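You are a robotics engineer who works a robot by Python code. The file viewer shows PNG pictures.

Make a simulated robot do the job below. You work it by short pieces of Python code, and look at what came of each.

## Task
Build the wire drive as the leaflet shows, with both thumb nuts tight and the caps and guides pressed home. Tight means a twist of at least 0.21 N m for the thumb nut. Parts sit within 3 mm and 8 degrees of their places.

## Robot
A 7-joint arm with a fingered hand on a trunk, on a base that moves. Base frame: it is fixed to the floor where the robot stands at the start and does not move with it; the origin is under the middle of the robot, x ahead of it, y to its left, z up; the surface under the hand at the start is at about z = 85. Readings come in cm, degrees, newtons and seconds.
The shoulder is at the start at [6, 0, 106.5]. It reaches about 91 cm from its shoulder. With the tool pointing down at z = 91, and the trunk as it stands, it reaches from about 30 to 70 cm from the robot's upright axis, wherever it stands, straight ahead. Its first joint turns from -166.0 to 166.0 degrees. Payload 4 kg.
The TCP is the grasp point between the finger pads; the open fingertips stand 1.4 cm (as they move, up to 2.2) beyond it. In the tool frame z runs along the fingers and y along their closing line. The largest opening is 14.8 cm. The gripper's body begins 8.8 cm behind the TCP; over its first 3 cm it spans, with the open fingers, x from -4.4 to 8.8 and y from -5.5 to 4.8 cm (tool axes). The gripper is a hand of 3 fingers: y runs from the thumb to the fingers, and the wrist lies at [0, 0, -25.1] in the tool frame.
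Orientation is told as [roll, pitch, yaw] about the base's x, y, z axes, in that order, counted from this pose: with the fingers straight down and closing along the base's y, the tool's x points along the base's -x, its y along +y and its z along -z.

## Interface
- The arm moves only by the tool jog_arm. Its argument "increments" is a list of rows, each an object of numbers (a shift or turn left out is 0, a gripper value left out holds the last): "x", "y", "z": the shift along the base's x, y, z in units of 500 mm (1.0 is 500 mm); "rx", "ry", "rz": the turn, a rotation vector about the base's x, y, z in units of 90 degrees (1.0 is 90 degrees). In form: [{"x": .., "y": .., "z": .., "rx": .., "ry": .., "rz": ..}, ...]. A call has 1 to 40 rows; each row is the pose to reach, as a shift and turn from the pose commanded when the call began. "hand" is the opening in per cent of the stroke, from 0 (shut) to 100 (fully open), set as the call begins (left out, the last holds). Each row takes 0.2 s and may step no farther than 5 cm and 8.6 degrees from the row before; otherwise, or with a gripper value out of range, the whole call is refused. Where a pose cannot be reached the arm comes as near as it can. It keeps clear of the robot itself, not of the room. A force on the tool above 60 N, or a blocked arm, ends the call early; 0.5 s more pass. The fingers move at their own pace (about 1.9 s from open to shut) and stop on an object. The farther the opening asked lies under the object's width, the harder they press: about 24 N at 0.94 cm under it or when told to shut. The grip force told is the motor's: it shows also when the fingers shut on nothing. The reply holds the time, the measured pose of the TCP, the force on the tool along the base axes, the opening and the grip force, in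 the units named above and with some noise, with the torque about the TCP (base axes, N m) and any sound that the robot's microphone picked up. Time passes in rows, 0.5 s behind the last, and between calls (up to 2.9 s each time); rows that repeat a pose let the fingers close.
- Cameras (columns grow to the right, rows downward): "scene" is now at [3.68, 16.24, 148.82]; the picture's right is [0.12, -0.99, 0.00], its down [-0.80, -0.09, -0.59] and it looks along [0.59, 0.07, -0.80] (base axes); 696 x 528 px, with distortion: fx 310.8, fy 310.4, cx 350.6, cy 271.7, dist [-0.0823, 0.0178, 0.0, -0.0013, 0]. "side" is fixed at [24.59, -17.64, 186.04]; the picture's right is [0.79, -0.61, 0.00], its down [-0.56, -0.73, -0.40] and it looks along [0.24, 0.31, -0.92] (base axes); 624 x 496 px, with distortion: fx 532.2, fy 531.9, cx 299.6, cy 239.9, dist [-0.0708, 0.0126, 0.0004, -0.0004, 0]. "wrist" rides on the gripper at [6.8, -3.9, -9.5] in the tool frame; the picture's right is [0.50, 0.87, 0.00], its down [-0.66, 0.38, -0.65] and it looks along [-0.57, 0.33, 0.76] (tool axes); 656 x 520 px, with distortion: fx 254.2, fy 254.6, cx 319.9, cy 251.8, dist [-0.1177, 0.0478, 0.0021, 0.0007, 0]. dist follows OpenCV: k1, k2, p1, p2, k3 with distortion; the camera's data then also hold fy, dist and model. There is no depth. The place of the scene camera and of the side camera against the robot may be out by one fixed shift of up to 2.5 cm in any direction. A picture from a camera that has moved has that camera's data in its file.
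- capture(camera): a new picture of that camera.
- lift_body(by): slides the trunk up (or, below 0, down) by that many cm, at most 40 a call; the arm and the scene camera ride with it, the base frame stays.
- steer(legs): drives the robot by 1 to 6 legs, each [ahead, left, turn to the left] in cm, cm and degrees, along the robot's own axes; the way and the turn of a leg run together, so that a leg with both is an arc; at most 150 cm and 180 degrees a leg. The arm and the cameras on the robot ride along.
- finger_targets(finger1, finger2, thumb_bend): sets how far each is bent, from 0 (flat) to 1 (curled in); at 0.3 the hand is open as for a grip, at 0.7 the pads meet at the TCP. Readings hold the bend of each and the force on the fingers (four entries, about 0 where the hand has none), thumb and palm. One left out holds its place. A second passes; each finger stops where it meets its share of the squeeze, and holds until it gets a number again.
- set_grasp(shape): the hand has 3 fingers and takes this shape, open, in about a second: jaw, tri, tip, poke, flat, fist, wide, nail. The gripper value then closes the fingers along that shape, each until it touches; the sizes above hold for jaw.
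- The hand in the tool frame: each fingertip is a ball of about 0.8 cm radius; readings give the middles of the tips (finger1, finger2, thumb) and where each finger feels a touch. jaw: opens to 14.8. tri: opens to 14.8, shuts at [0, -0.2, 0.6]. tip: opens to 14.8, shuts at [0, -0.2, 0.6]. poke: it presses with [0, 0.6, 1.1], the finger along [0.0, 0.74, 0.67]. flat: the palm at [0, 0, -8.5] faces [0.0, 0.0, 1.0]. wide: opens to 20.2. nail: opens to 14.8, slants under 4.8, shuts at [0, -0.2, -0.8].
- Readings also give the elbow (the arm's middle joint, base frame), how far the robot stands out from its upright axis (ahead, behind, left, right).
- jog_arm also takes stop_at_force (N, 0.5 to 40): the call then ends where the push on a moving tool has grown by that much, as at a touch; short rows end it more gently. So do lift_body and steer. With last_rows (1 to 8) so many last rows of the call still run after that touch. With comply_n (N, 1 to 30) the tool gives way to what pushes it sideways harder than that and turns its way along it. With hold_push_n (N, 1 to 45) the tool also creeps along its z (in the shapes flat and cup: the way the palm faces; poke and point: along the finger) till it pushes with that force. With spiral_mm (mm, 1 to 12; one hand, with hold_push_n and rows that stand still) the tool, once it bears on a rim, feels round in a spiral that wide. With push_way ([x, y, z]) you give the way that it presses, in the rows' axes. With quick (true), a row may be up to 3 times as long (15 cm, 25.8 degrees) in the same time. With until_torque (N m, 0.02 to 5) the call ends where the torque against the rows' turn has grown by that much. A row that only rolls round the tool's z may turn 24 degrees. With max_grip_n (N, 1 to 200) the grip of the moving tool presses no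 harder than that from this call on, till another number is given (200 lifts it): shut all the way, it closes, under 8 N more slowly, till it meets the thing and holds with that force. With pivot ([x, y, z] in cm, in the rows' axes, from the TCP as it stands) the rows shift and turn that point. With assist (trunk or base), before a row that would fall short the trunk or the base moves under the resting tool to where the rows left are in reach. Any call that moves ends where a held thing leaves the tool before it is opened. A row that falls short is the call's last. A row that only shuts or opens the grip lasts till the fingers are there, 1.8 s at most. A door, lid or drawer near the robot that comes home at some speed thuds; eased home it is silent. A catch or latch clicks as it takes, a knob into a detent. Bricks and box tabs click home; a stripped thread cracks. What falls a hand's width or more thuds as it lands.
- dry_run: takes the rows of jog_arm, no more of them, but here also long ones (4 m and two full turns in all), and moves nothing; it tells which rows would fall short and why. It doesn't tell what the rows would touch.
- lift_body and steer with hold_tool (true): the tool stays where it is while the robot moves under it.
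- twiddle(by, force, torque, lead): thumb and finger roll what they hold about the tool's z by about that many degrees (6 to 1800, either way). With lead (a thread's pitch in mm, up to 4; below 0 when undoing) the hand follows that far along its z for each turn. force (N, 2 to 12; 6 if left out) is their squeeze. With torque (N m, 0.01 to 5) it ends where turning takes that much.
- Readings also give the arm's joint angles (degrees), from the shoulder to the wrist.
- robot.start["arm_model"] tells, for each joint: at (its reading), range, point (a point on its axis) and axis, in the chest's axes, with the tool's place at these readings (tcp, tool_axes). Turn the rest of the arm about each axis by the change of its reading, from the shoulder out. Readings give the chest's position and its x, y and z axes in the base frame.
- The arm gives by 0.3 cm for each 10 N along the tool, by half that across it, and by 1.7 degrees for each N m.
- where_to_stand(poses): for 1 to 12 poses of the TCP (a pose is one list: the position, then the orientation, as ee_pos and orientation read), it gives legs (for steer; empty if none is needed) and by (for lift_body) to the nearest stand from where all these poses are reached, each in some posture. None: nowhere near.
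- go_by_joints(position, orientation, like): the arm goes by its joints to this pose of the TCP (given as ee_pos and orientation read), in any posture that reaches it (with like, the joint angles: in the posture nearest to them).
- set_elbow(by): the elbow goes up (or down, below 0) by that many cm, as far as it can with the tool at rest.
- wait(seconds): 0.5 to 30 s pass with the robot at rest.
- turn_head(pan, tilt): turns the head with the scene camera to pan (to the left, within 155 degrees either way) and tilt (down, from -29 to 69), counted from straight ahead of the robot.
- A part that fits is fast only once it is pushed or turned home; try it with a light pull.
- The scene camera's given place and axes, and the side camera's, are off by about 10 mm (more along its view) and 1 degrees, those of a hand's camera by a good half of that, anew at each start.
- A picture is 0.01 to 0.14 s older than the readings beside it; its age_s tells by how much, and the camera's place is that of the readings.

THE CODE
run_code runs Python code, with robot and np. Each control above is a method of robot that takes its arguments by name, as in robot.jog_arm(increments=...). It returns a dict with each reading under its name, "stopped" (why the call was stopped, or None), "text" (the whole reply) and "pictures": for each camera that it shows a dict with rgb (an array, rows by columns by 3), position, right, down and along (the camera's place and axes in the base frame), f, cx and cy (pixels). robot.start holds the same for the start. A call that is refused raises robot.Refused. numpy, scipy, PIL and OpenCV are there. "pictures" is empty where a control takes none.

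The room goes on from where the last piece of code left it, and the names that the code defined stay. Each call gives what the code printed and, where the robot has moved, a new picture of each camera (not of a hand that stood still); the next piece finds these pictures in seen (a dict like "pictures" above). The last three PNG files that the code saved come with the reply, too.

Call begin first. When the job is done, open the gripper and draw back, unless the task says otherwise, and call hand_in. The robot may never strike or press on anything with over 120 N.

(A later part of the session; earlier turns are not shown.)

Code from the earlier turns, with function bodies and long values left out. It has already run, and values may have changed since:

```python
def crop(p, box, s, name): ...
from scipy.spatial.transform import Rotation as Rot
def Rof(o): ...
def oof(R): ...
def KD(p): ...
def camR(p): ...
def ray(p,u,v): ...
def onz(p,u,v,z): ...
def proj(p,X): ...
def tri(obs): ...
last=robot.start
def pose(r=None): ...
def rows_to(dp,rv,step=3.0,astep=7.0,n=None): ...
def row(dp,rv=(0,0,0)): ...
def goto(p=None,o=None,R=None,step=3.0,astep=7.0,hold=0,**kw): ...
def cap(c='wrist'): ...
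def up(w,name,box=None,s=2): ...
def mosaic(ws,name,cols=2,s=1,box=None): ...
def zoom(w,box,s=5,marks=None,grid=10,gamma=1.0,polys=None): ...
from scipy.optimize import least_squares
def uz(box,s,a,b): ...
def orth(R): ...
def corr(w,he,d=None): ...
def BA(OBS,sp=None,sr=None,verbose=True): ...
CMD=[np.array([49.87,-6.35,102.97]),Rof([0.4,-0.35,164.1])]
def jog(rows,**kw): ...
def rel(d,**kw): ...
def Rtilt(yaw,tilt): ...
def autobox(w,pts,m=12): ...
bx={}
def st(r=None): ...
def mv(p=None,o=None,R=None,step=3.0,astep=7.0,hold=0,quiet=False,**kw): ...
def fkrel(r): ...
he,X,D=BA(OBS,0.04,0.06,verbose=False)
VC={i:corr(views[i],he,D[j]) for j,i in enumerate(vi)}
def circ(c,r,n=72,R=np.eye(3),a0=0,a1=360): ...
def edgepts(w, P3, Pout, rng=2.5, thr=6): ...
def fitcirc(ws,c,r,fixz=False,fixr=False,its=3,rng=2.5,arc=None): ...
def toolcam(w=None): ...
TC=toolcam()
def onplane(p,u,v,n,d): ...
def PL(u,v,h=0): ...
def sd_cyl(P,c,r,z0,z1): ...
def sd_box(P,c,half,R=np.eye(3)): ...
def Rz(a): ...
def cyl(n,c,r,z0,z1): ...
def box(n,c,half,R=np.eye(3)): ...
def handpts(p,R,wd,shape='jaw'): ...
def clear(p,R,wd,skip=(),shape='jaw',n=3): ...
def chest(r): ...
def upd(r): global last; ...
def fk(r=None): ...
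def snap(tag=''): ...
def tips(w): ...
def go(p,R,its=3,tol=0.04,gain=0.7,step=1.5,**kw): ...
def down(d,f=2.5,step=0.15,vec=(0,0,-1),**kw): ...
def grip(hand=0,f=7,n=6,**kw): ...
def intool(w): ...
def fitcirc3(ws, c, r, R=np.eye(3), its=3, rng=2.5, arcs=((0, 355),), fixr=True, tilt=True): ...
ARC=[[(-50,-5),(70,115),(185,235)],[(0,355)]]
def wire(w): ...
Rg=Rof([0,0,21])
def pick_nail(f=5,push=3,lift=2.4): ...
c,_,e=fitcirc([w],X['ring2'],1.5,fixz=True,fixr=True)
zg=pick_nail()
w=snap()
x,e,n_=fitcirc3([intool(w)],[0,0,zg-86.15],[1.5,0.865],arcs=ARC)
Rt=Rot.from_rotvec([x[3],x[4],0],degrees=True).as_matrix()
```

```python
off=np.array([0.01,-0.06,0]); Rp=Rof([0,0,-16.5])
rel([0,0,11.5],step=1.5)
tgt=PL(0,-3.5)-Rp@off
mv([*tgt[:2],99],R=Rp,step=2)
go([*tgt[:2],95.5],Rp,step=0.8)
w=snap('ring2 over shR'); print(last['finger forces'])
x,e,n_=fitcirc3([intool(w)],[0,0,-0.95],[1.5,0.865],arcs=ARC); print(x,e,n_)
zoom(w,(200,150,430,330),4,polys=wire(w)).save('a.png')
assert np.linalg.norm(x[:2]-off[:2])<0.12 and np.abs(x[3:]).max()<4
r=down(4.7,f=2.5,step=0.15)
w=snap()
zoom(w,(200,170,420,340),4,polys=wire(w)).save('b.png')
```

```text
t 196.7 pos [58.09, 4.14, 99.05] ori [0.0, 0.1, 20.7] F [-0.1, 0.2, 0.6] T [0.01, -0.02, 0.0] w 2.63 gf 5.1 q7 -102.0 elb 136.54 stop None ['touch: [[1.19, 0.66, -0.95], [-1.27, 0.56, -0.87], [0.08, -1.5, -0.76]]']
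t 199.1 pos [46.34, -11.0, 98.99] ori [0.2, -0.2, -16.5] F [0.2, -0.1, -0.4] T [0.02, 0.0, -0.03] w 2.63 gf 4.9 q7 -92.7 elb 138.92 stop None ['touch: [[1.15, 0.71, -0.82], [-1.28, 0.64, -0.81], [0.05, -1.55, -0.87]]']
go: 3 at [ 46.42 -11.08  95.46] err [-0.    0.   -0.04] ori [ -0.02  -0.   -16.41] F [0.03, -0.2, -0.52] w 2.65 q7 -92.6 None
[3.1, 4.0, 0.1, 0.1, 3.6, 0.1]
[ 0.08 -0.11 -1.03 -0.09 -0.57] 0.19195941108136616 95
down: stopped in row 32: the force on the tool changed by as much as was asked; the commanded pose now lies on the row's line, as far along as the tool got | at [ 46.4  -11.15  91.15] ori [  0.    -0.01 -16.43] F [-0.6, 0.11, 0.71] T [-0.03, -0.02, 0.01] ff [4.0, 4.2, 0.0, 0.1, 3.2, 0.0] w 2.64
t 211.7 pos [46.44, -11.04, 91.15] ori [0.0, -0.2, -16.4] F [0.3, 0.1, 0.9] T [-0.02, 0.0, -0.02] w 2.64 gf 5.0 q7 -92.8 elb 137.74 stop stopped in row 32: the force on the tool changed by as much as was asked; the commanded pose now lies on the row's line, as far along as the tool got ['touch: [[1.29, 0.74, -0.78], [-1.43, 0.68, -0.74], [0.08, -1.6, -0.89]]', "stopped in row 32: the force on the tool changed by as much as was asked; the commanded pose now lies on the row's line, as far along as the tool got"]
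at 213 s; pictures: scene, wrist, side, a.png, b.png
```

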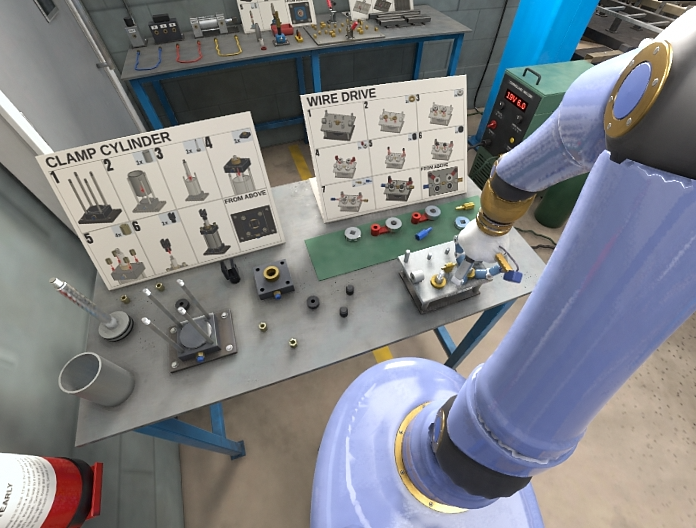

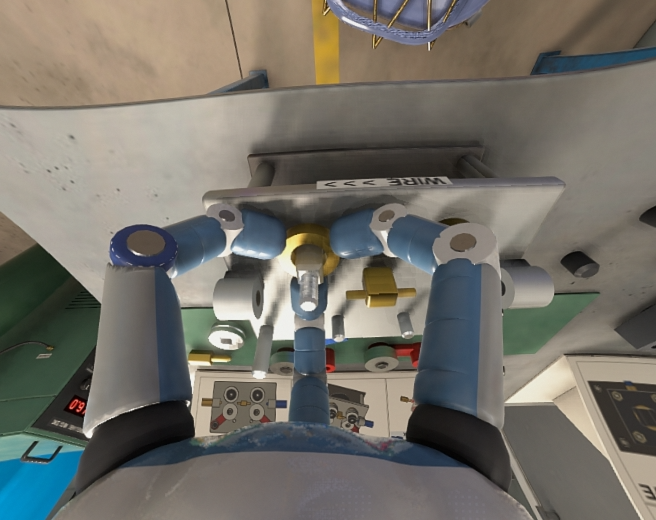

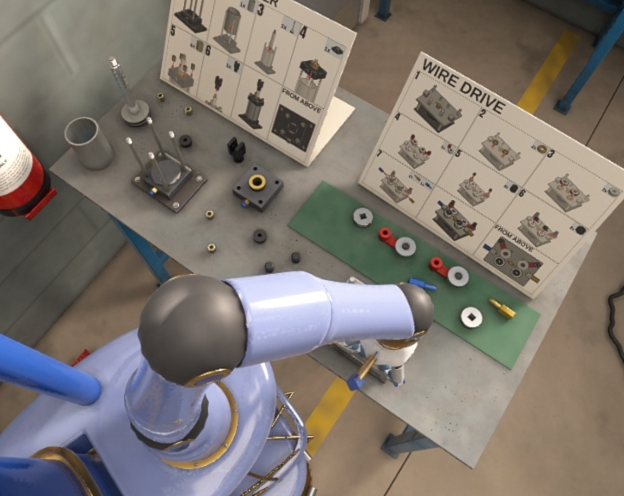

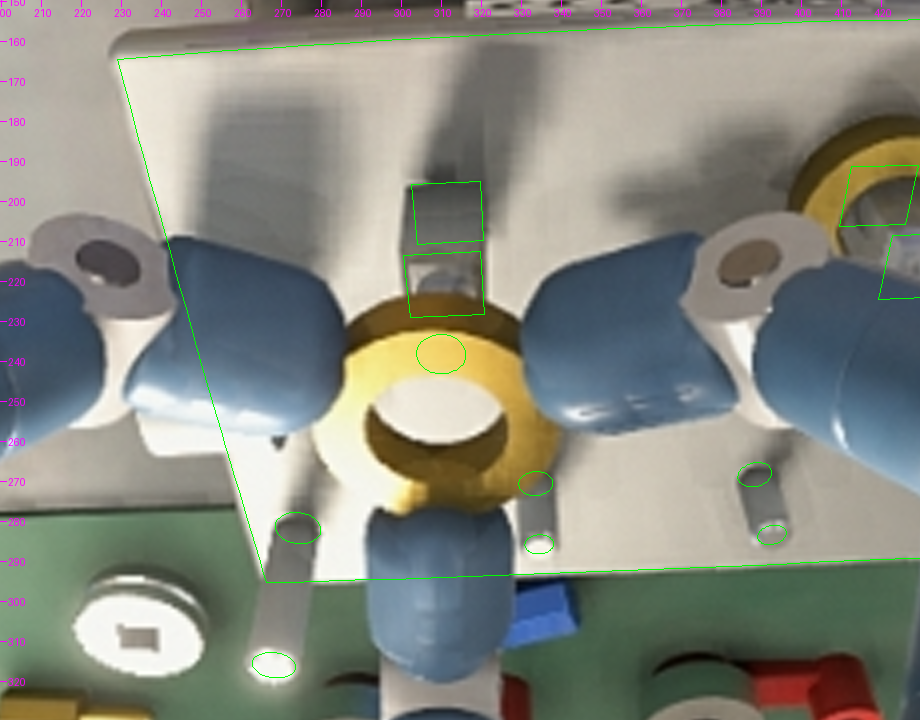

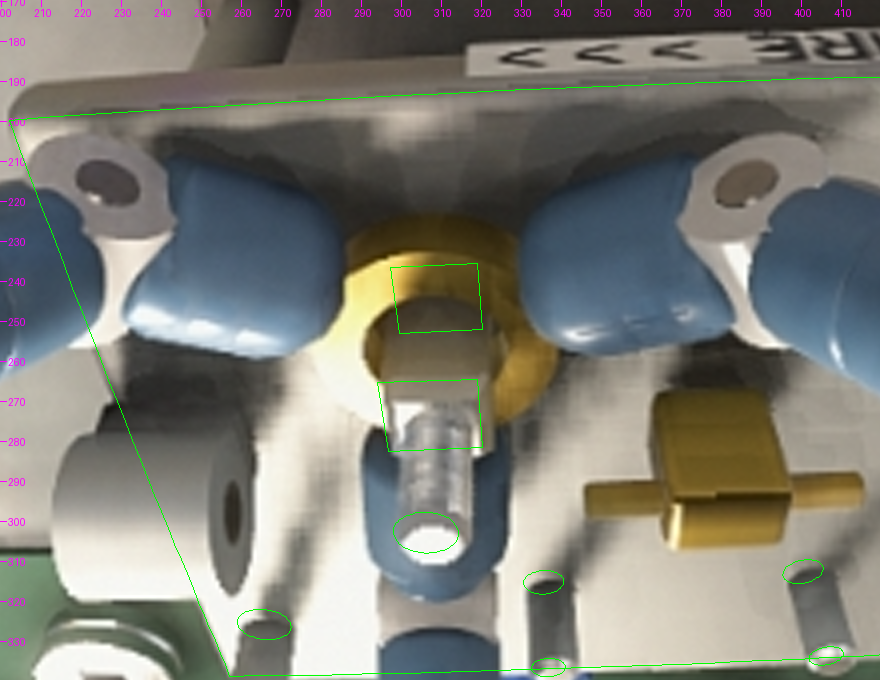

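```python
rel([0,0,0.05],quiet=True)
r=grip(24,5,n=3)
rel([0,0,8],step=1.0)
cyl('ring2',PL(0,-3.5),1.5,91,92)
w=snap(); zoom(w,(200,130,460,300),3,polys=wire(w)).save('a.png')
def sqpts(c,a,th,R=np.eye(3),fr=0.7,n=8):
    out=[]
    for k in range(4):
        t=np.linspace(-fr,fr,n); L=np.c_[np.ones(n)*a,t*a,0*t]@Rz(th+90*k).T; out.append(np.array(c)+L@R.T)
    return out
def fitsq(ws,c,a,th,R=np.eye(3),its=3,fixa=False):
    x=np.array([c[0],c[1],a,th],float)
    f=lambda x,s=1:sqpts([x[0],x[1],c[2]],x[2]*s,x[3],R)
    for it in range(its):
        E=[(w,k,*edgepts(w,f(x)[k],f(x,1.2)[k],2 if it==0 else 1.2)) for w in ws for k in range(4)]
        s=least_squares(lambda y:np.concatenate([((proj(w,f(y)[k])-p)*n).sum(1)[ok] for w,k,p,n,ok,g in E]+[[(y[2]-a)*(100 if fixa else .01)],1e-3*(y-x)]),x,loss='cauchy',f_scale=0.3); x=s.x
    return x,float(np.median(np.abs(s.fun))),len(s.fun)
def corner_th(w,uvs,z):
    Pn=np.array([onz(w,*uv,z) for uv in uvs]); c=Pn.mean(0); d=Pn-c
    return c,np.linalg.norm(d,axis=1).mean()/2**.5,(np.degrees(np.angle(np.mean(np.exp(4j*np.arctan2(d[:,1],d[:,0])))))/4+45)%90
c,a,th=corner_th(VC[14],[uz(bx[14],4,*q) for q in [(211,594),(250,620),(227,654),(186,628)]],86.7); print(c,a,th)
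for i in [10,11,14,15]: print(i,fitsq([VC[i]],c,a,th))
SQ1=fitsq([VC[i] for i in [10,11,14,15]],c,a,th)[0]
c,a,th=corner_th(VC[12],[uz(bx[12],4,*q) for q in [(256,599),(308,604),(305,652),(254,647)]],86.7); print(c,a,th)
for i in [12,13]: print(i,fitsq([VC[i]],c,a,th))
SQ2=fitsq([VC[i] for i in [12,13]],c,a,th)[0]; print(SQ1,SQ2)
for k,SQ in [('roll1',SQ1),('roll2',SQ2)]:
    for sh,z in [('jaw',86.85),('nail',85.3)]:
        print(k,sh,[(round(y,1),*clear([*X[k][:2],z],Rof([0,0,y]),4.8,[k],sh,n=1)[0]) for y in (-13.35+SQ[3]-16.65+30*np.arange(-4,1))])
for s,nm in [(1,'L'),(-1,'R')]:
    for sh,z in [('jaw',2.4),('nail',.85)]:
        print(nm,sh,[(y,*clear(PL(0,3.5*s,z),Rof([0,0,y]),4.6,['plate','sh'+nm,'ring1' if s>0 else 'ring2'],sh,n=1)[0]) for y in range(-43,20,10)])
```

```text
t 214.7 pos [46.51, -11.08, 91.31] ori [0.0, -0.1, -16.4] F [0.2, -0.5, -0.1] T [0.02, -0.01, 0.03] w 3.53 gf 0.0 q7 -92.9 elb 137.74 stop None ['mean force: [0.04, 0.17, -0.04]']
ff [0.0, 0.0, 0.1, 0.1, 0.0, 0.1] tips [[2.18, 1.2, -0.76], [-2.16, 1.29, -0.8], [-0.07, -2.64, -0.86]] bend [0.65, 0.65, 0.53]
t 216.8 pos [46.46, -10.87, 99.21] ori [0.0, -0.2, -16.4] F [0.5, -0.6, -0.9] T [-0.02, 0.01, -0.01] w 3.53 gf 0.1 q7 -92.3 elb 138.94 stop None []
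[63.04 11.81 86.7 ] 0.6053934234226174 66.10077093419818
10 (array([63.11, 11.8 ,  0.62, 68.  ]), 0.03552575038921668, 37)
11 (array([63.08, 11.81,  0.63, 67.59]), 0.08705300064463203, 37)
14 (array([63.06, 11.83,  0.62, 67.3 ]), 0.03134942983138482, 37)
15 (array([63.09, 11.83,  0.63, 68.57]), 0.06989052576619367, 37)
[ 65.5 -16.8  86.7] 0.6392533447138674 6.802619658457189
12 (array([ 65.51, -16.82,   0.61,   3.46]), 0.0930449335875485, 37)
13 (array([ 65.47, -16.84,   0.61,   3.88]), 0.11229563881879906, 37)
[63.08 11.82  0.62 67.85] [ 65.5  -16.82   0.61   3.85]
roll1 jaw [(np.float64(-82.1), 0.89, 'hub1'), (np.float64(-52.1), 3.08, 'hub1'), (np.float64(-22.1), 0.91, 'hub1'), (np.float64(7.9), -0.61, 'hub1'), (np.float64(37.9), 0.89, 'hub1')]
roll1 nail [(np.float64(-82.1), 0.84, 'hub1'), (np.float64(-52.1), 2.47, 'leaflet'), (np.float64(-22.1), 0.86, 'hub1'), (np.float64(7.9), -1.71, 'hub1'), (np.float64(37.9), 0.84, 'hub1')]
roll2 jaw [(np.float64(-146.1), -0.33, 'brass'), (np.float64(-116.1), 1.36, 'brass'), (np.float64(-86.1), 0.56, 'bolt2'), (np.float64(-56.1), 0.45, 'brass'), (np.float64(-26.1), -0.33, 'brass')]
roll2 nail [(np.float64(-146.1), -1.11, 'brass'), (np.float64(-116.1), 1.31, 'bolt2'), (np.float64(-86.1), -0.67, 'bolt2'), (np.float64(-56.1), -0.67, 'brass'), (np.float64(-26.1), -1.11, 'brass')]
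L jaw [(-43, -0.31, 'tube'), (-33, 0.19, 'tube'), (-23, 0.7, 'tube'), (-13, 1.2, 'tube'), (-3, 1.25, 'shR'), (7, 0.72, 'shR'), (17, 0.11, 'bossL')]
L nail [(-43, -0.31, 'tube'), (-33, 0.19, 'tube'), (-23, 0.03, 'pinL'), (-13, 0.48, 'pinL'), (-3, 0.61, 'shR'), (7, -0.31, 'shR'), (17, -0.76, 'shR')]
R jaw [(-43, 0.16, 'bossR'), (-33, 0.75, 'shL'), (-23, 1.3, 'shL'), (-13, 1.16, 'tube'), (-3, 0.66, 'tube'), (7, 0.16, 'tube'), (17, -0.34, 'tube')]
R nail [(-43, -0.76, 'shL'), (-33, -0.26, 'shL'), (-23, 0.68, 'shL'), (-13, 0.43, 'pinR'), (-3, 0.02, 'pinR'), (7, 0.16, 'tube'), (17, -0.34, 'tube')]
at 217 s; pictures: scene, wrist, side, a.png
```

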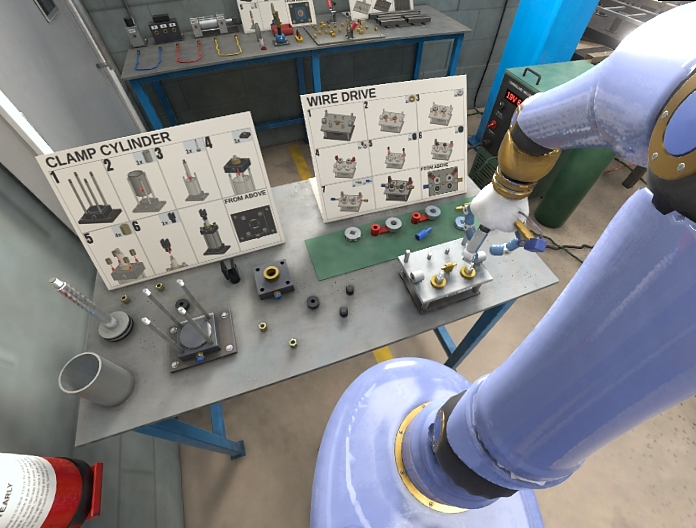

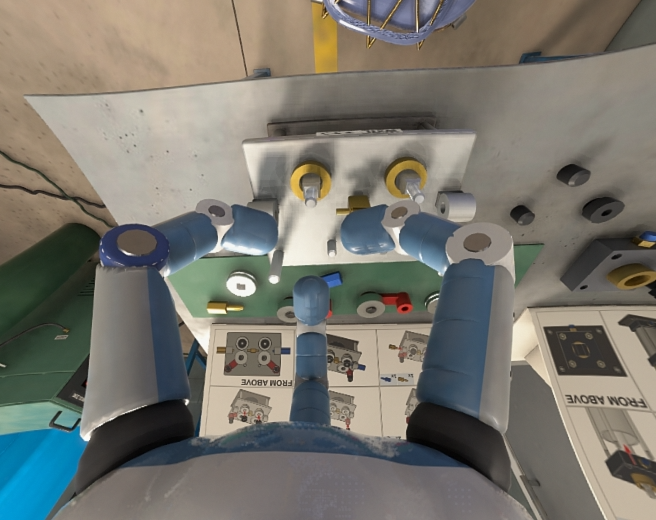

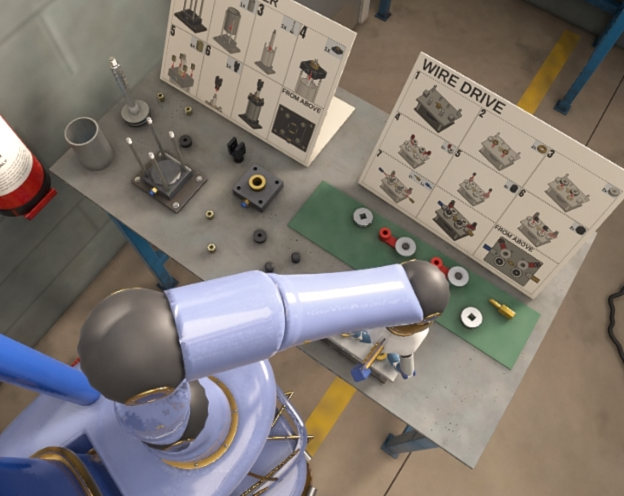

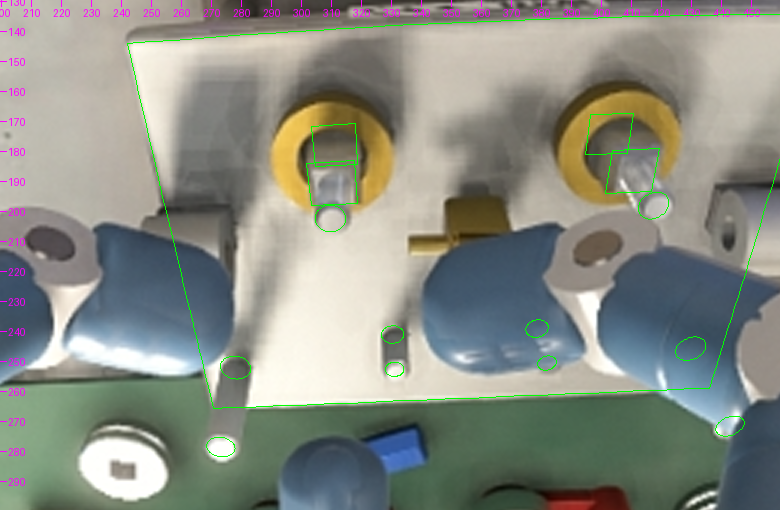

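```python
X['roll1']=np.array([63.07,11.82,86.7]); X['roll2']=np.array([65.48,-16.8,86.72])
Rg=Rof([0,0,-51])
mv([*X['roll1'][:2],99],R=Rg,hand=32)
go([*X['roll1'][:2],88.6],Rg,step=1.0,its=2)
w=snap(); c,r_,e=fitcirc([w],X['roll1'],1.97,fixz=True,fixr=True); print(c,e); s=fitsq([w],X['roll1'],.62,67.85); print(s)
zoom(w,(200,150,430,330),4,polys=[proj(w,circ(c,1.97))]).save('a.png')
assert np.linalg.norm(c[:2]-fk()[0][:2])<0.25 and 0.01<e<0.4
r=down(3.6,f=3)
assert fk()[0][2]<85.5
zg=pick_nail(f=7); print(zg)
w=snap(); print(last['finger forces'])
x,e,n_=fitcirc3([intool(w)],[0,0,zg-86.7],[1.97],arcs=ARC); print(x,e,n_)
Rt=Rot.from_rotvec([x[3],x[4],0],degrees=True).as_matrix()
zoom(w,(230,190,400,320),6,polys=[proj(TC,circ(x[:3],1.97,R=Rt))]).save('b.png')
```

```text
t 219.8 pos [63.16, 11.82, 98.9] ori [0.0, -0.1, -50.9] F [-0.1, 0.5, -0.9] T [0.01, 0.0, -0.01] w 4.78 gf 0.0 q7 -23.3 elb 133.2 stop None []
go: 1 at [63.07 11.8  88.58] err [-0.   -0.02 -0.02] ori [ -0.06  -0.07 -50.92] F [-0.24, 0.16, -0.08] w 4.78 q7 -22.5 None
[63.09 11.8  86.7 ] 0.405052717199741
(array([63.16, 11.73,  0.65, 67.8 ]), 0.07062543080868955, 37)
Traceback (most recent call last):
  File "code46", line 8, in <module>
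    assert np.linalg.norm(c[:2]-fk()[0][:2])<0.25 and 0.01<e<0.4
           ^^^^^^^^^^^^^^^^^^^^^^^^^^^^^^^^^^^^^^^^^^^^^^^^^^^^^
AssertionError
at 224 s; pictures: scene, wrist, side, a.png
```

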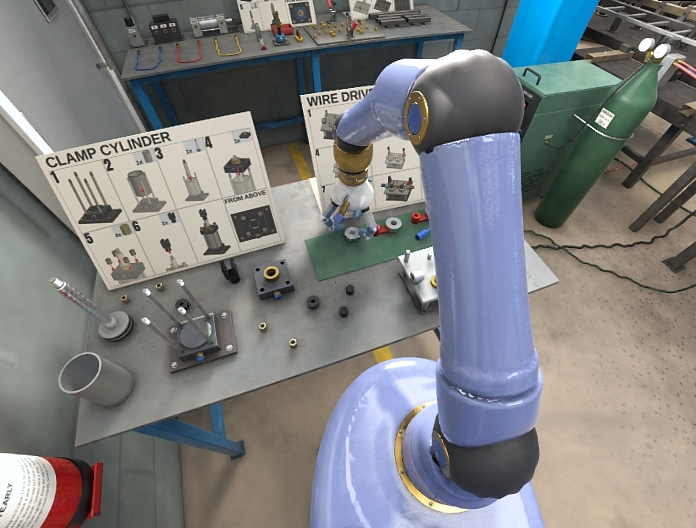

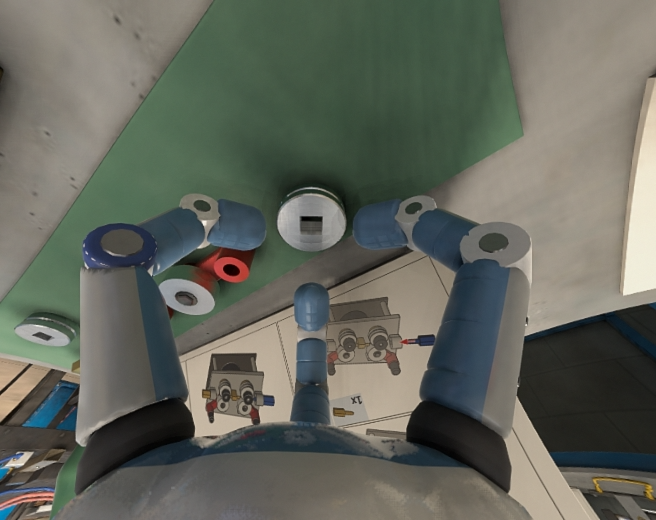

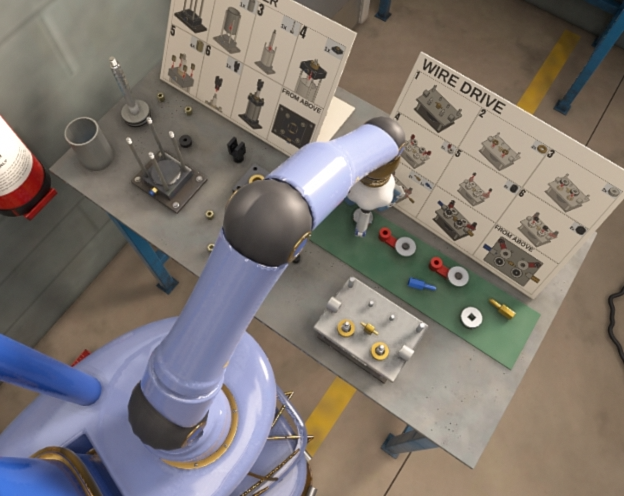

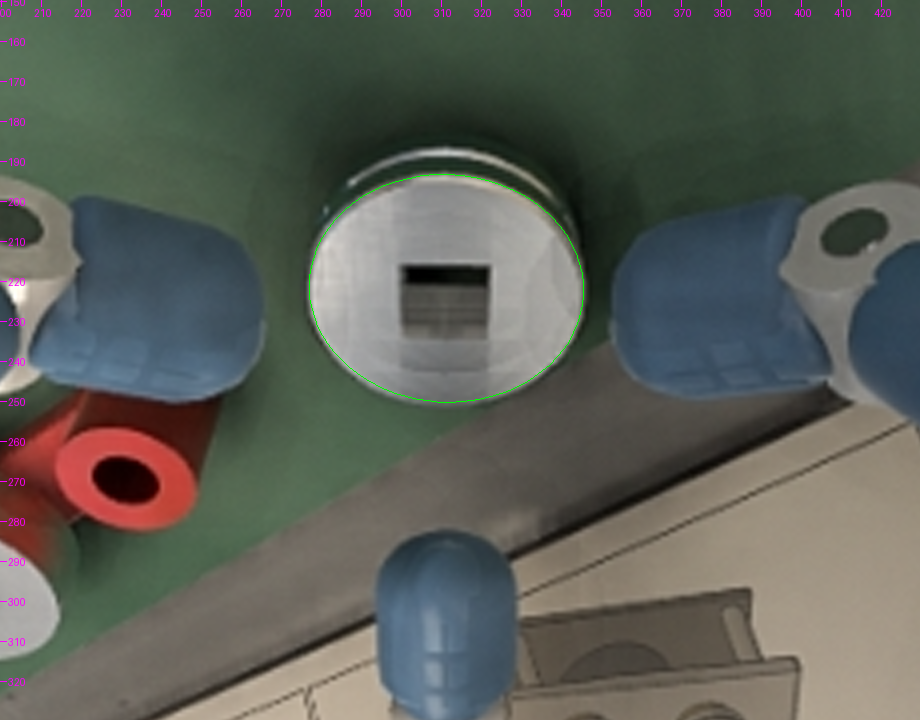

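```python
r=down(3.6,f=3)
assert fk()[0][2]<85.5
zg=pick_nail(f=7); print(zg)
w=snap(); print(last['finger forces'])
x,e,n_=fitcirc3([intool(w)],[0,0,zg-86.8],[1.98],arcs=ARC); print(x,e,n_)
Rt=Rot.from_rotvec([x[3],x[4],0],degrees=True).as_matrix()
s=fitsq([intool(w)],x[:3],.63,60,R=Rt); print(s)
zoom(w,(230,190,400,320),6,polys=[proj(TC,circ(x[:3],1.98,R=Rt))]+[proj(TC,q) for q in sqpts([s[0][0],s[0][1],x[2]],s[0][2],s[0][3],Rt)]).save('b.png')
```

```text
down: stopped in row 24: the force on the tool changed by as much as was asked; the commanded pose now lies on the row's line, as far along as the tool got | at [63.08 11.8  85.37] ori [  0.07  -0.06 -50.92] F [-0.35, -0.23, 1.49] T [0.06, -0.01, 0.03] ff [1.4, 0.0, 0.1, 0.0, 0.0, 0.0] w 4.83
t 229.6 pos [63.08, 11.81, 85.28] ori [0.1, -0.1, -50.9] F [-0.3, -0.7, 0.1] T [0.03, 0.02, 0.0] w 4.85 gf 0.0 q7 -22.3 elb 129.48 stop stopped in row 24: the force on the tool changed by as much as was asked; the commanded pose now lies on the row's line, as far along as the tool got ['touch: [[2.31, 1.52, 0.02], -, -]', "stopped in row 24: the force on the tool changed by as much as was asked; the commanded pose now lies on the row's line, as far along as the tool got"]
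t 232.8 pos [63.1, 11.73, 85.2] ori [0.0, -0.1, -50.8] F [-0.2, 0.2, 3.0] T [0.0, 0.0, 0.01] w 3.69 gf 7.0 q7 -22.3 elb 129.48 stop None ['mean force: [-0.02, -0.2, 3.24]', 'touch: [[1.66, 1.03, -0.81], [-1.81, 0.98, -0.69], [0.13, -2.15, -0.8]]']
ff [6.2, 6.7, 0.0, 0.0, 6.0, 0.1] tips [[2.18, 1.29, -0.91], [-2.13, 1.28, -0.91], [-0.02, -2.56, -0.92]] bend [0.65, 0.66, 0.53]
t 234.1 pos [63.11, 11.82, 87.54] ori [0.1, -0.1, -50.9] F [0.1, 0.2, -0.1] T [-0.01, -0.01, -0.01] w 3.65 gf 7.2 q7 -22.6 elb 130.4 stop None ['touch: [[1.75, 1.02, -0.81], [-1.78, 0.91, -0.97], [0.1, -1.9, -0.9]]']
85.19537189700826
[5.2, 5.3, 0.0, 0.1, 5.0, 0.0]
[-0.04 -0.02 -1.41 -1.06 -0.98] 0.07773505472188694 30
(array([-0.12, -0.  ,  0.63, 61.49]), 0.12376191307552778, 36)
at 235 s; pictures: scene, wrist, side, b.png
```

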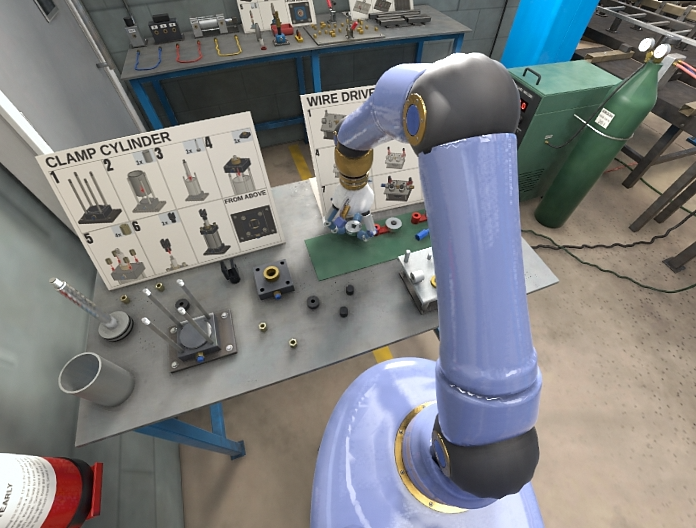

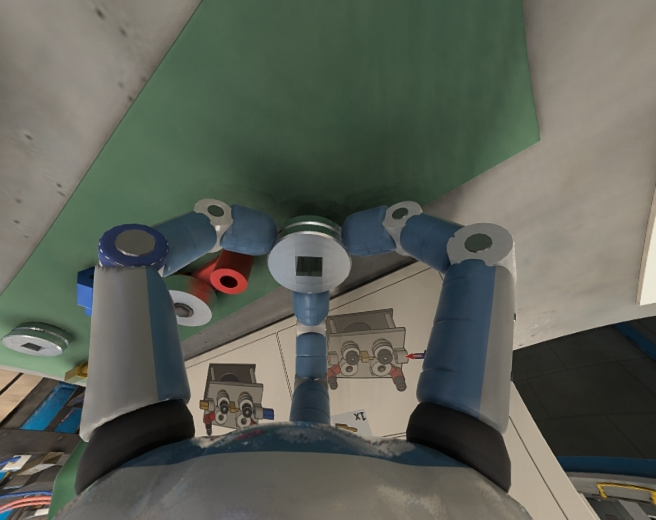

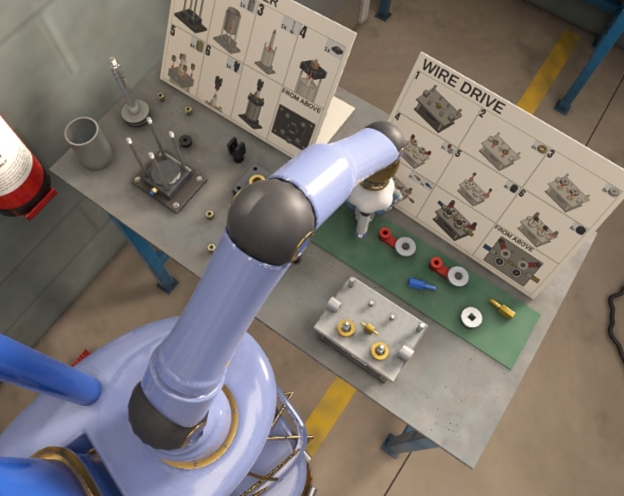

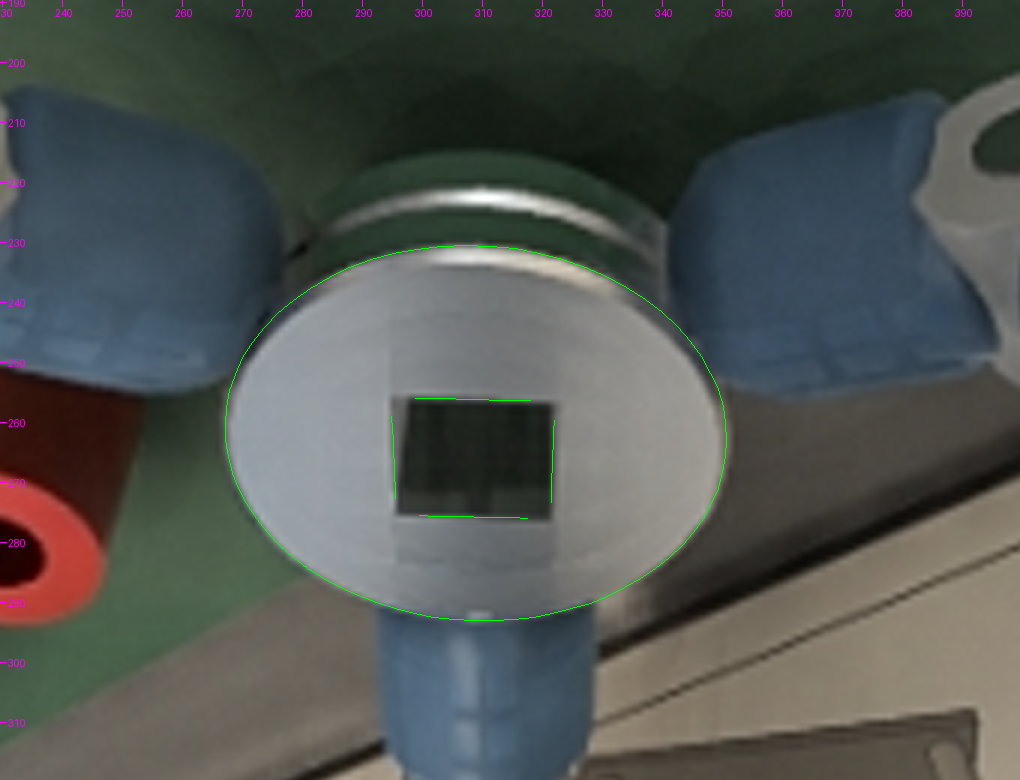

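```python
off=np.array([-0.02,-0.03,0]); Rp=Rof([0,0,-11.85])
rel([0,0,11.5],step=1.5)
tgt=PL(0,3.5)-Rp@off
mv([*tgt[:2],99],R=Rp,step=2)
go([*tgt[:2],95.4],Rp,step=0.8)
w=snap('roll1 over shL'); print(last['finger forces'])
s=fitsq([intool(w)],[-.02,-.03,-1.53],.63,61.5); print(s)
zoom(w,(200,150,430,330),4,polys=wire(w)).save('a.png')
assert abs(s[0][3]-61.5)<1.5
r=down(3.8,f=3,step=0.12)
w=snap()
zoom(w,(230,190,400,320),6,polys=wire(w)).save('b.png')
```

```text
t 236.7 pos [63.1, 11.72, 99.09] ori [0.1, -0.1, -50.9] F [-0.3, 0.8, -1.9] T [0.02, 0.02, 0.01] w 3.64 gf 7.1 q7 -23.3 elb 133.72 stop None ['touch: [[1.7, 1.04, -0.81], [-1.68, 0.95, -0.94], [0.1, -2.0, -0.89]]']
t 239.7 pos [44.28, -4.38, 98.95] ori [0.1, -0.2, -12.2] F [0.6, -0.5, -1.4] T [0.0, -0.01, -0.03] w 3.61 gf 7.3 q7 -86.4 elb 139.36 stop None ['touch: [[1.75, 1.06, -0.78], [-1.69, 0.95, -0.85], [-0.03, -1.97, -0.85]]']
go: 3 at [44.4  -4.38 95.37] err [ 0.03  0.02 -0.03] ori [ -0.28   0.18 -12.03] F [-0.22, -0.07, -0.97] w 3.62 q7 -85.6 None
[5.0, 4.9, 0.1, 0.0, 5.4, 0.0]
(array([ 0.01, -0.08,  0.63, 62.44]), 0.16298095417408343, 37)
down: stopped in row 31: the force on the tool changed by as much as was asked; the commanded pose now lies on the row's line, as far along as the tool got | at [44.38 -4.41 91.97] ori [ -0.27   0.18 -12.18] F [0.31, 0.47, -0.98] T [0.0, -0.01, 0.02] ff [6.0, 5.4, 0.1, 0.1, 5.1, 0.1] w 3.65
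t 252.7 pos [44.39, -4.4, 92.0] ori [-0.3, 0.2, -12.1] F [-0.4, 0.4, -1.2] T [0.01, 0.03, 0.03] w 3.65 gf 6.8 q7 -85.2 elb 138.69 stop stopped in row 31: the force on the tool changed by as much as was asked; the commanded pose now lies on the row's line, as far along as the tool got ['touch: [[1.73, 1.08, -0.9], [-1.75, 1.04, -0.87], [0.03, -1.97, -0.94]]', "stopped in row 31: the force on the tool changed by as much as was asked; the commanded pose now lies on the row's line, as far along as the tool got"]
at 254 s; pictures: scene, wrist, side, a.png, b.png
```

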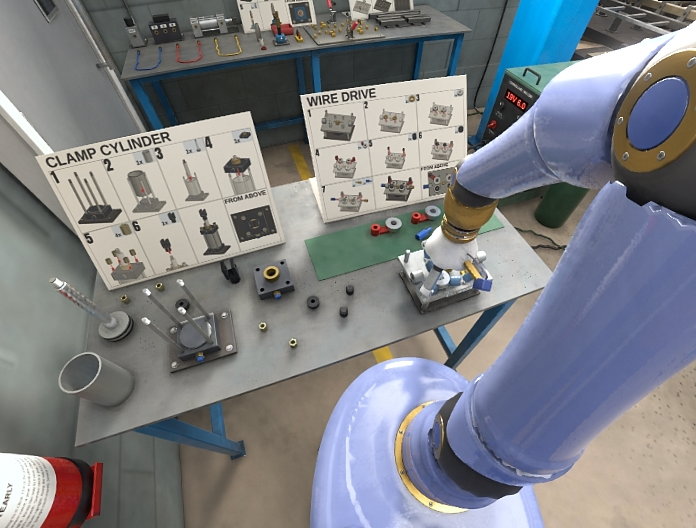

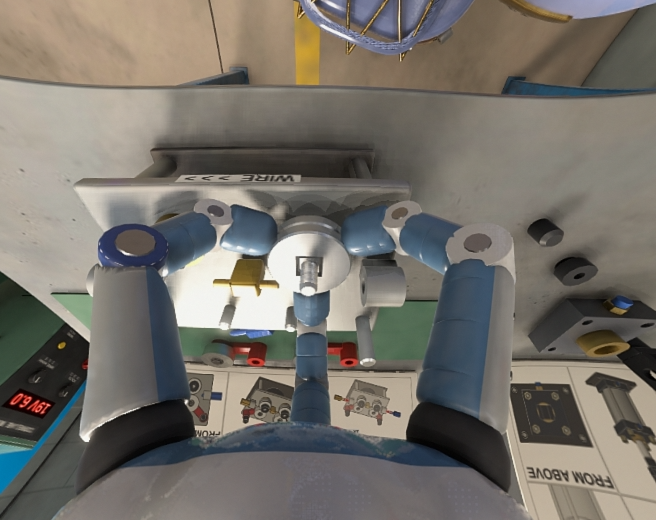

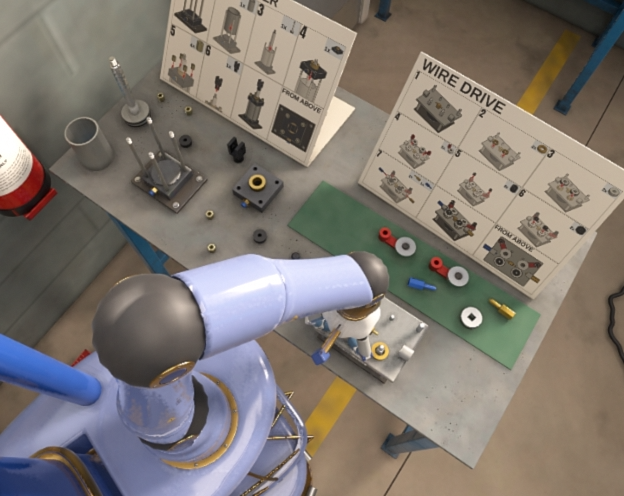

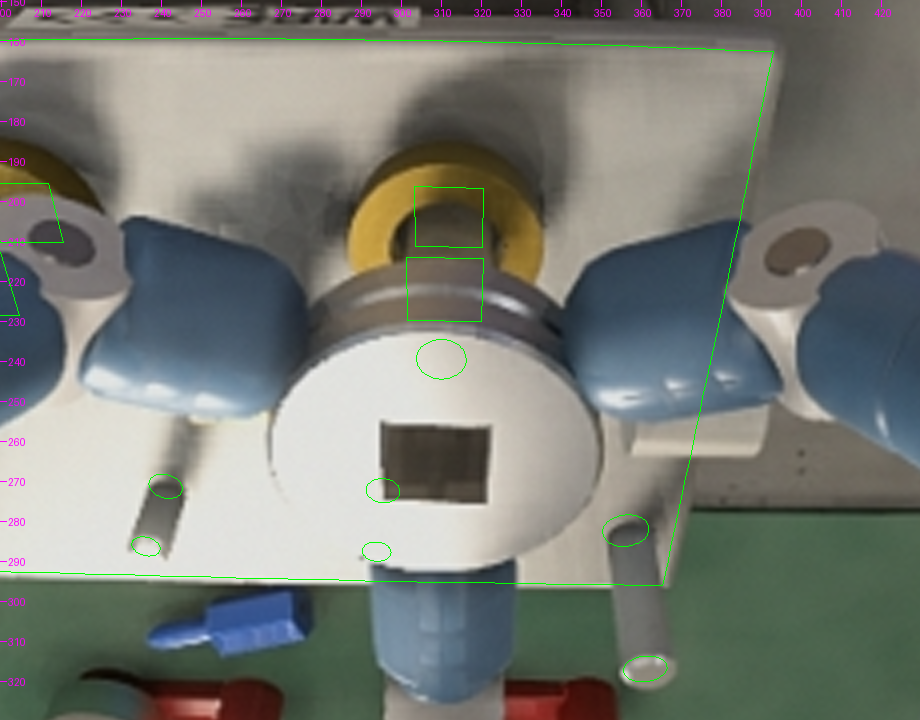

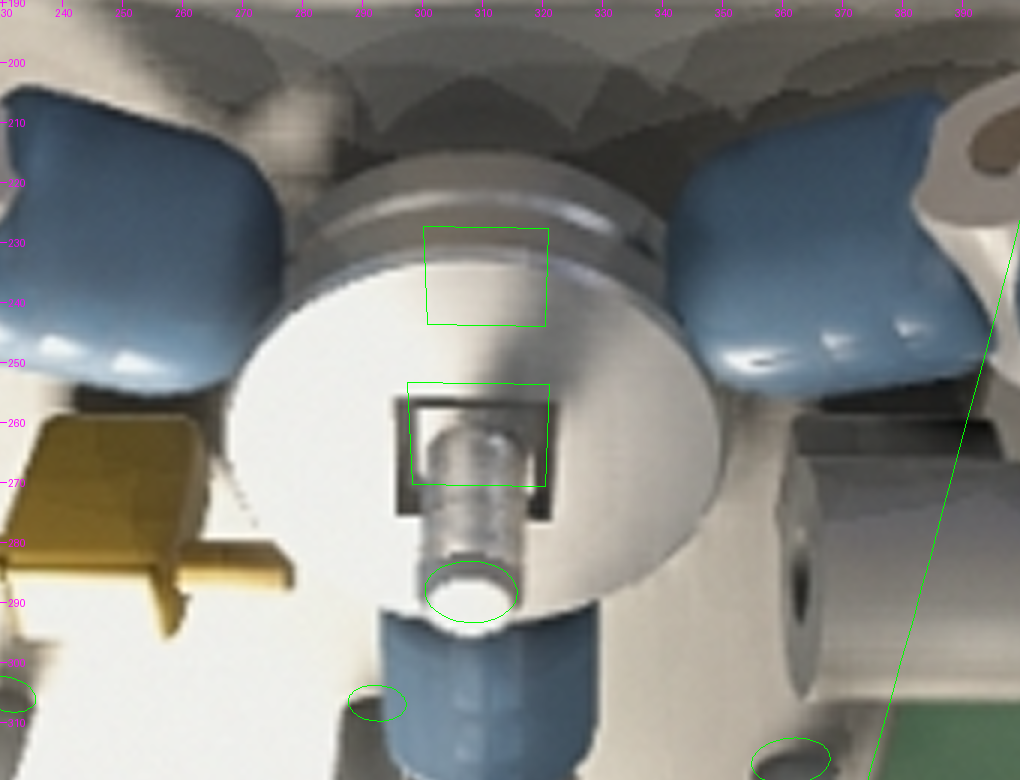

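```python
r=grip(32,7,n=3)
rel([0,0,7.5],step=1.0)
cyl('roll1',PL(0,3.5),2,91,93.5)
w=snap(); print(fitcirc([w],PL(0,3.5,2.25),1.98,fixr=True),PL(0,3.5,2.25))
Rg=Rof([0,0,-117])
print([clear([*X['roll2'][:2],z],Rg,4.8,['roll2'],'nail',2) for z in (85.3,87,89,91,93,95)])
mv([*X['roll2'][:2],99.5],R=Rg)
go([*X['roll2'][:2],88.6],Rg,step=1.0,its=2)
w=snap(); c,r_,e=fitcirc([w],X['roll2'],1.98,fixz=True,fixr=True); print(c,e); s=fitsq([w],[*X['roll2'][:2],86.8],.62,3.85); print(s)
zoom(w,(200,150,430,330),4,polys=[proj(w,circ(c,1.98))]).save('a.png')
```

```text
t 255.0 pos [44.39, -4.39, 91.99] ori [-0.3, 0.2, -12.1] F [-0.1, 0.4, 0.5] T [-0.01, 0.03, -0.03] w 4.79 gf 0.0 q7 -85.2 elb 138.69 stop None ['mean force: [-0.19, 0.5, 0.21]']
ff [0.0, 0.0, 0.0, 0.0, 0.1, 0.0] tips [[2.66, 1.47, -0.86], [-2.68, 1.6, -0.81], [0.03, -3.11, -0.9]] bend [0.61, 0.61, 0.49]
t 257.0 pos [44.18, -4.52, 99.45] ori [-0.3, 0.2, -12.1] F [0.3, 0.0, 0.3] T [0.01, -0.01, -0.01] w 4.82 gf 0.1 q7 -86.0 elb 139.37 stop None []
(array([44.41, -4.34, 93.29]), 1.98, 0.26551110799905825) [44.39 -4.43 93.37]
[[(1.29, 'brass'), (1.42, 'bolt2')], [(1.55, 'brass'), (1.73, 'bolt2')], [(2.84, 'brass'), (2.87, 'plate')], [(3.67, 'plate'), (3.81, 'postR')], [(4.47, 'postR'), (4.63, 'plate')], [(5.27, 'postR'), (6.02, 'plate')]]
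t 260.9 pos [65.46, -16.78, 99.4] ori [-0.2, 0.2, -117.2] F [0.0, 0.2, 0.7] T [-0.01, 0.03, 0.0] w 4.82 gf 0.0 q7 3.9 elb 131.23 stop None []
go: 2 at [ 65.49 -16.8   88.52] err [ 0.01 -0.   -0.08] ori [  -0.      0.2  -116.92] F [0.23, 0.34, -0.01] w 4.82 q7 2.5 None
[ 65.48 -16.74  86.72] 0.19743526712782217
(array([ 65.49, -16.75,   0.63,   4.8 ]), 0.09115456703888326, 37)
at 267 s; pictures: scene, wrist, side, a.png
```

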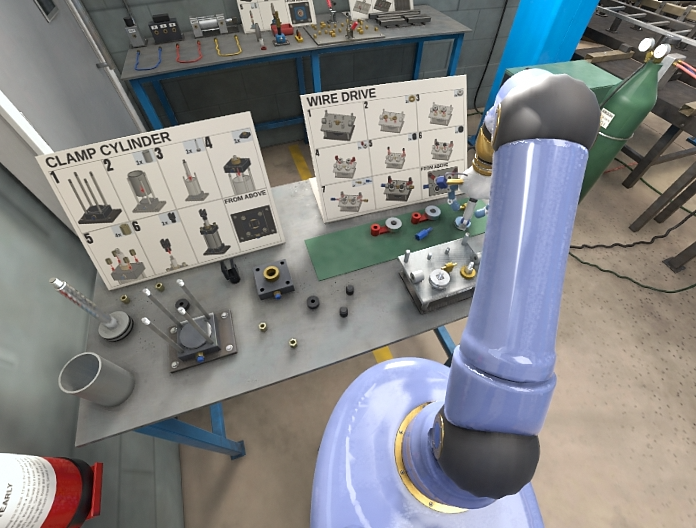

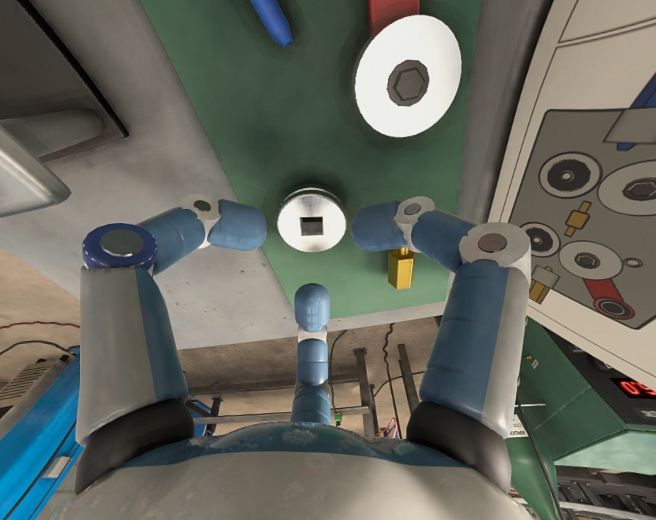

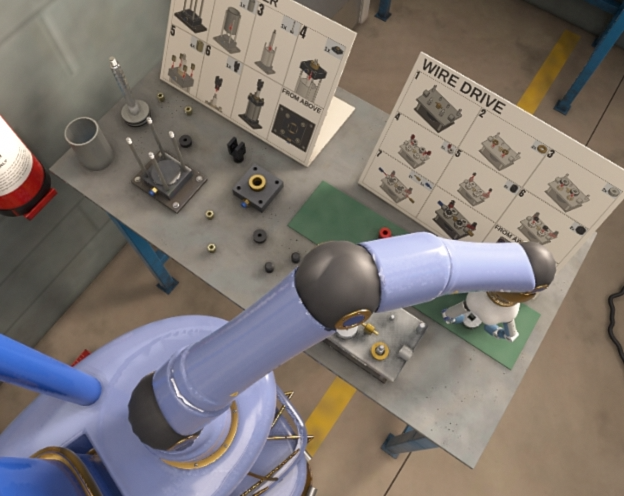

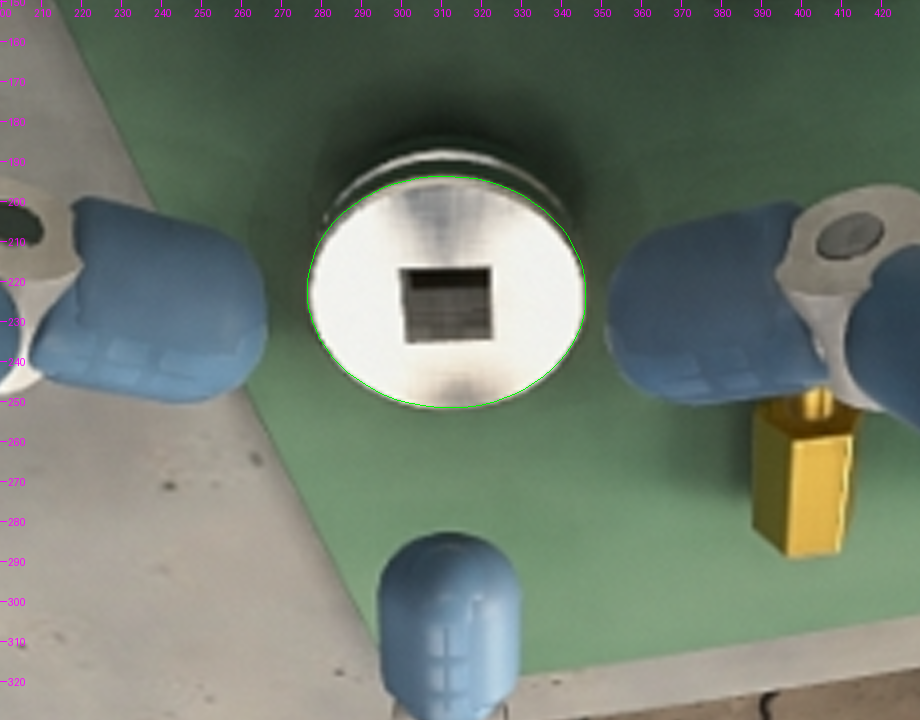

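```python
r=down(3.6,f=3)
assert fk()[0][2]<85.5
zg=pick_nail(f=7); print(zg)
w=snap(); print(last['finger forces'])
x,e,n_=fitcirc3([intool(w)],[0,0,zg-86.65],[1.98],arcs=ARC); print(x,e,n_)
Rt=Rot.from_rotvec([x[3],x[4],0],degrees=True).as_matrix()
s=fitsq([intool(w)],[x[0],x[1],x[2]-.12],.63,58.5,R=Rt); print(s)
zoom(w,(250,200,380,310),6,polys=[proj(TC,circ(x[:3],1.98,R=Rt))]+[proj(TC,q) for q in sqpts([s[0][0],s[0][1],x[2]-.12],s[0][2],s[0][3],Rt)]).save('b.png')
```

```text
down: stopped in row 24: the force on the tool changed by as much as was asked; the commanded pose now lies on the row's line, as far along as the tool got | at [ 65.5  -16.83  85.33] ori [   0.03    0.17 -116.91] F [-0.72, -0.12, 2.59] T [-0.01, 0.0, 0.02] ff [1.2, 1.1, 0.0, 0.0, 0.7, 0.0] w 4.82
t 272.1 pos [65.51, -16.84, 85.22] ori [0.0, 0.2, -116.8] F [-0.8, 0.5, 3.2] T [-0.03, -0.01, -0.01] w 4.82 gf 0.0 q7 2.1 elb 127.04 stop stopped in row 24: the force on the tool changed by as much as was asked; the commanded pose now lies on the row's line, as far along as the tool got ['touch: [[2.27, 1.33, 0.05], [-2.33, 1.3, -0.05], [-0.11, -2.83, 0.04]]', "stopped in row 24: the force on the tool changed by as much as was asked; the commanded pose now lies on the row's line, as far along as the tool got"]
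t 274.0 pos [65.45, -16.74, 85.23] ori [0.0, 0.2, -116.9] F [0.1, -0.6, -0.1] T [-0.01, 0.02, -0.01] w 3.69 gf 7.8 q7 2.1 elb 127.04 stop None ['mean force: [0.22, -0.12, 1.85]', 'touch: [[1.74, 1.01, -0.82], [-1.83, 0.99, -0.81], [-0.02, -2.13, -0.83]]']
ff [5.7, 5.6, 0.1, 0.0, 5.3, 0.0] tips [[2.23, 1.24, -0.86], [-2.24, 1.27, -0.97], [-0.04, -2.55, -0.94]] bend [0.65, 0.65, 0.53]
t 275.5 pos [65.46, -16.77, 87.5] ori [0.0, 0.2, -116.9] F [0.2, 0.3, -0.7] T [0.01, -0.03, -0.02] w 3.69 gf 7.1 q7 2.4 elb 127.72 stop None ['touch: [[1.78, 0.99, -0.86], [-1.7, 1.03, -0.87], [0.07, -1.99, -0.9]]']
85.22212210901272
[5.4, 5.1, 0.0, 0.0, 5.1, 0.0]
[-0.05  0.01 -1.39 -0.92 -1.69] 0.097113487039851 31
(array([-0.02, -0.  ,  0.63, 57.03]), 0.09588319380672947, 37)
at 276 s; pictures: scene, wrist, side, b.png
```

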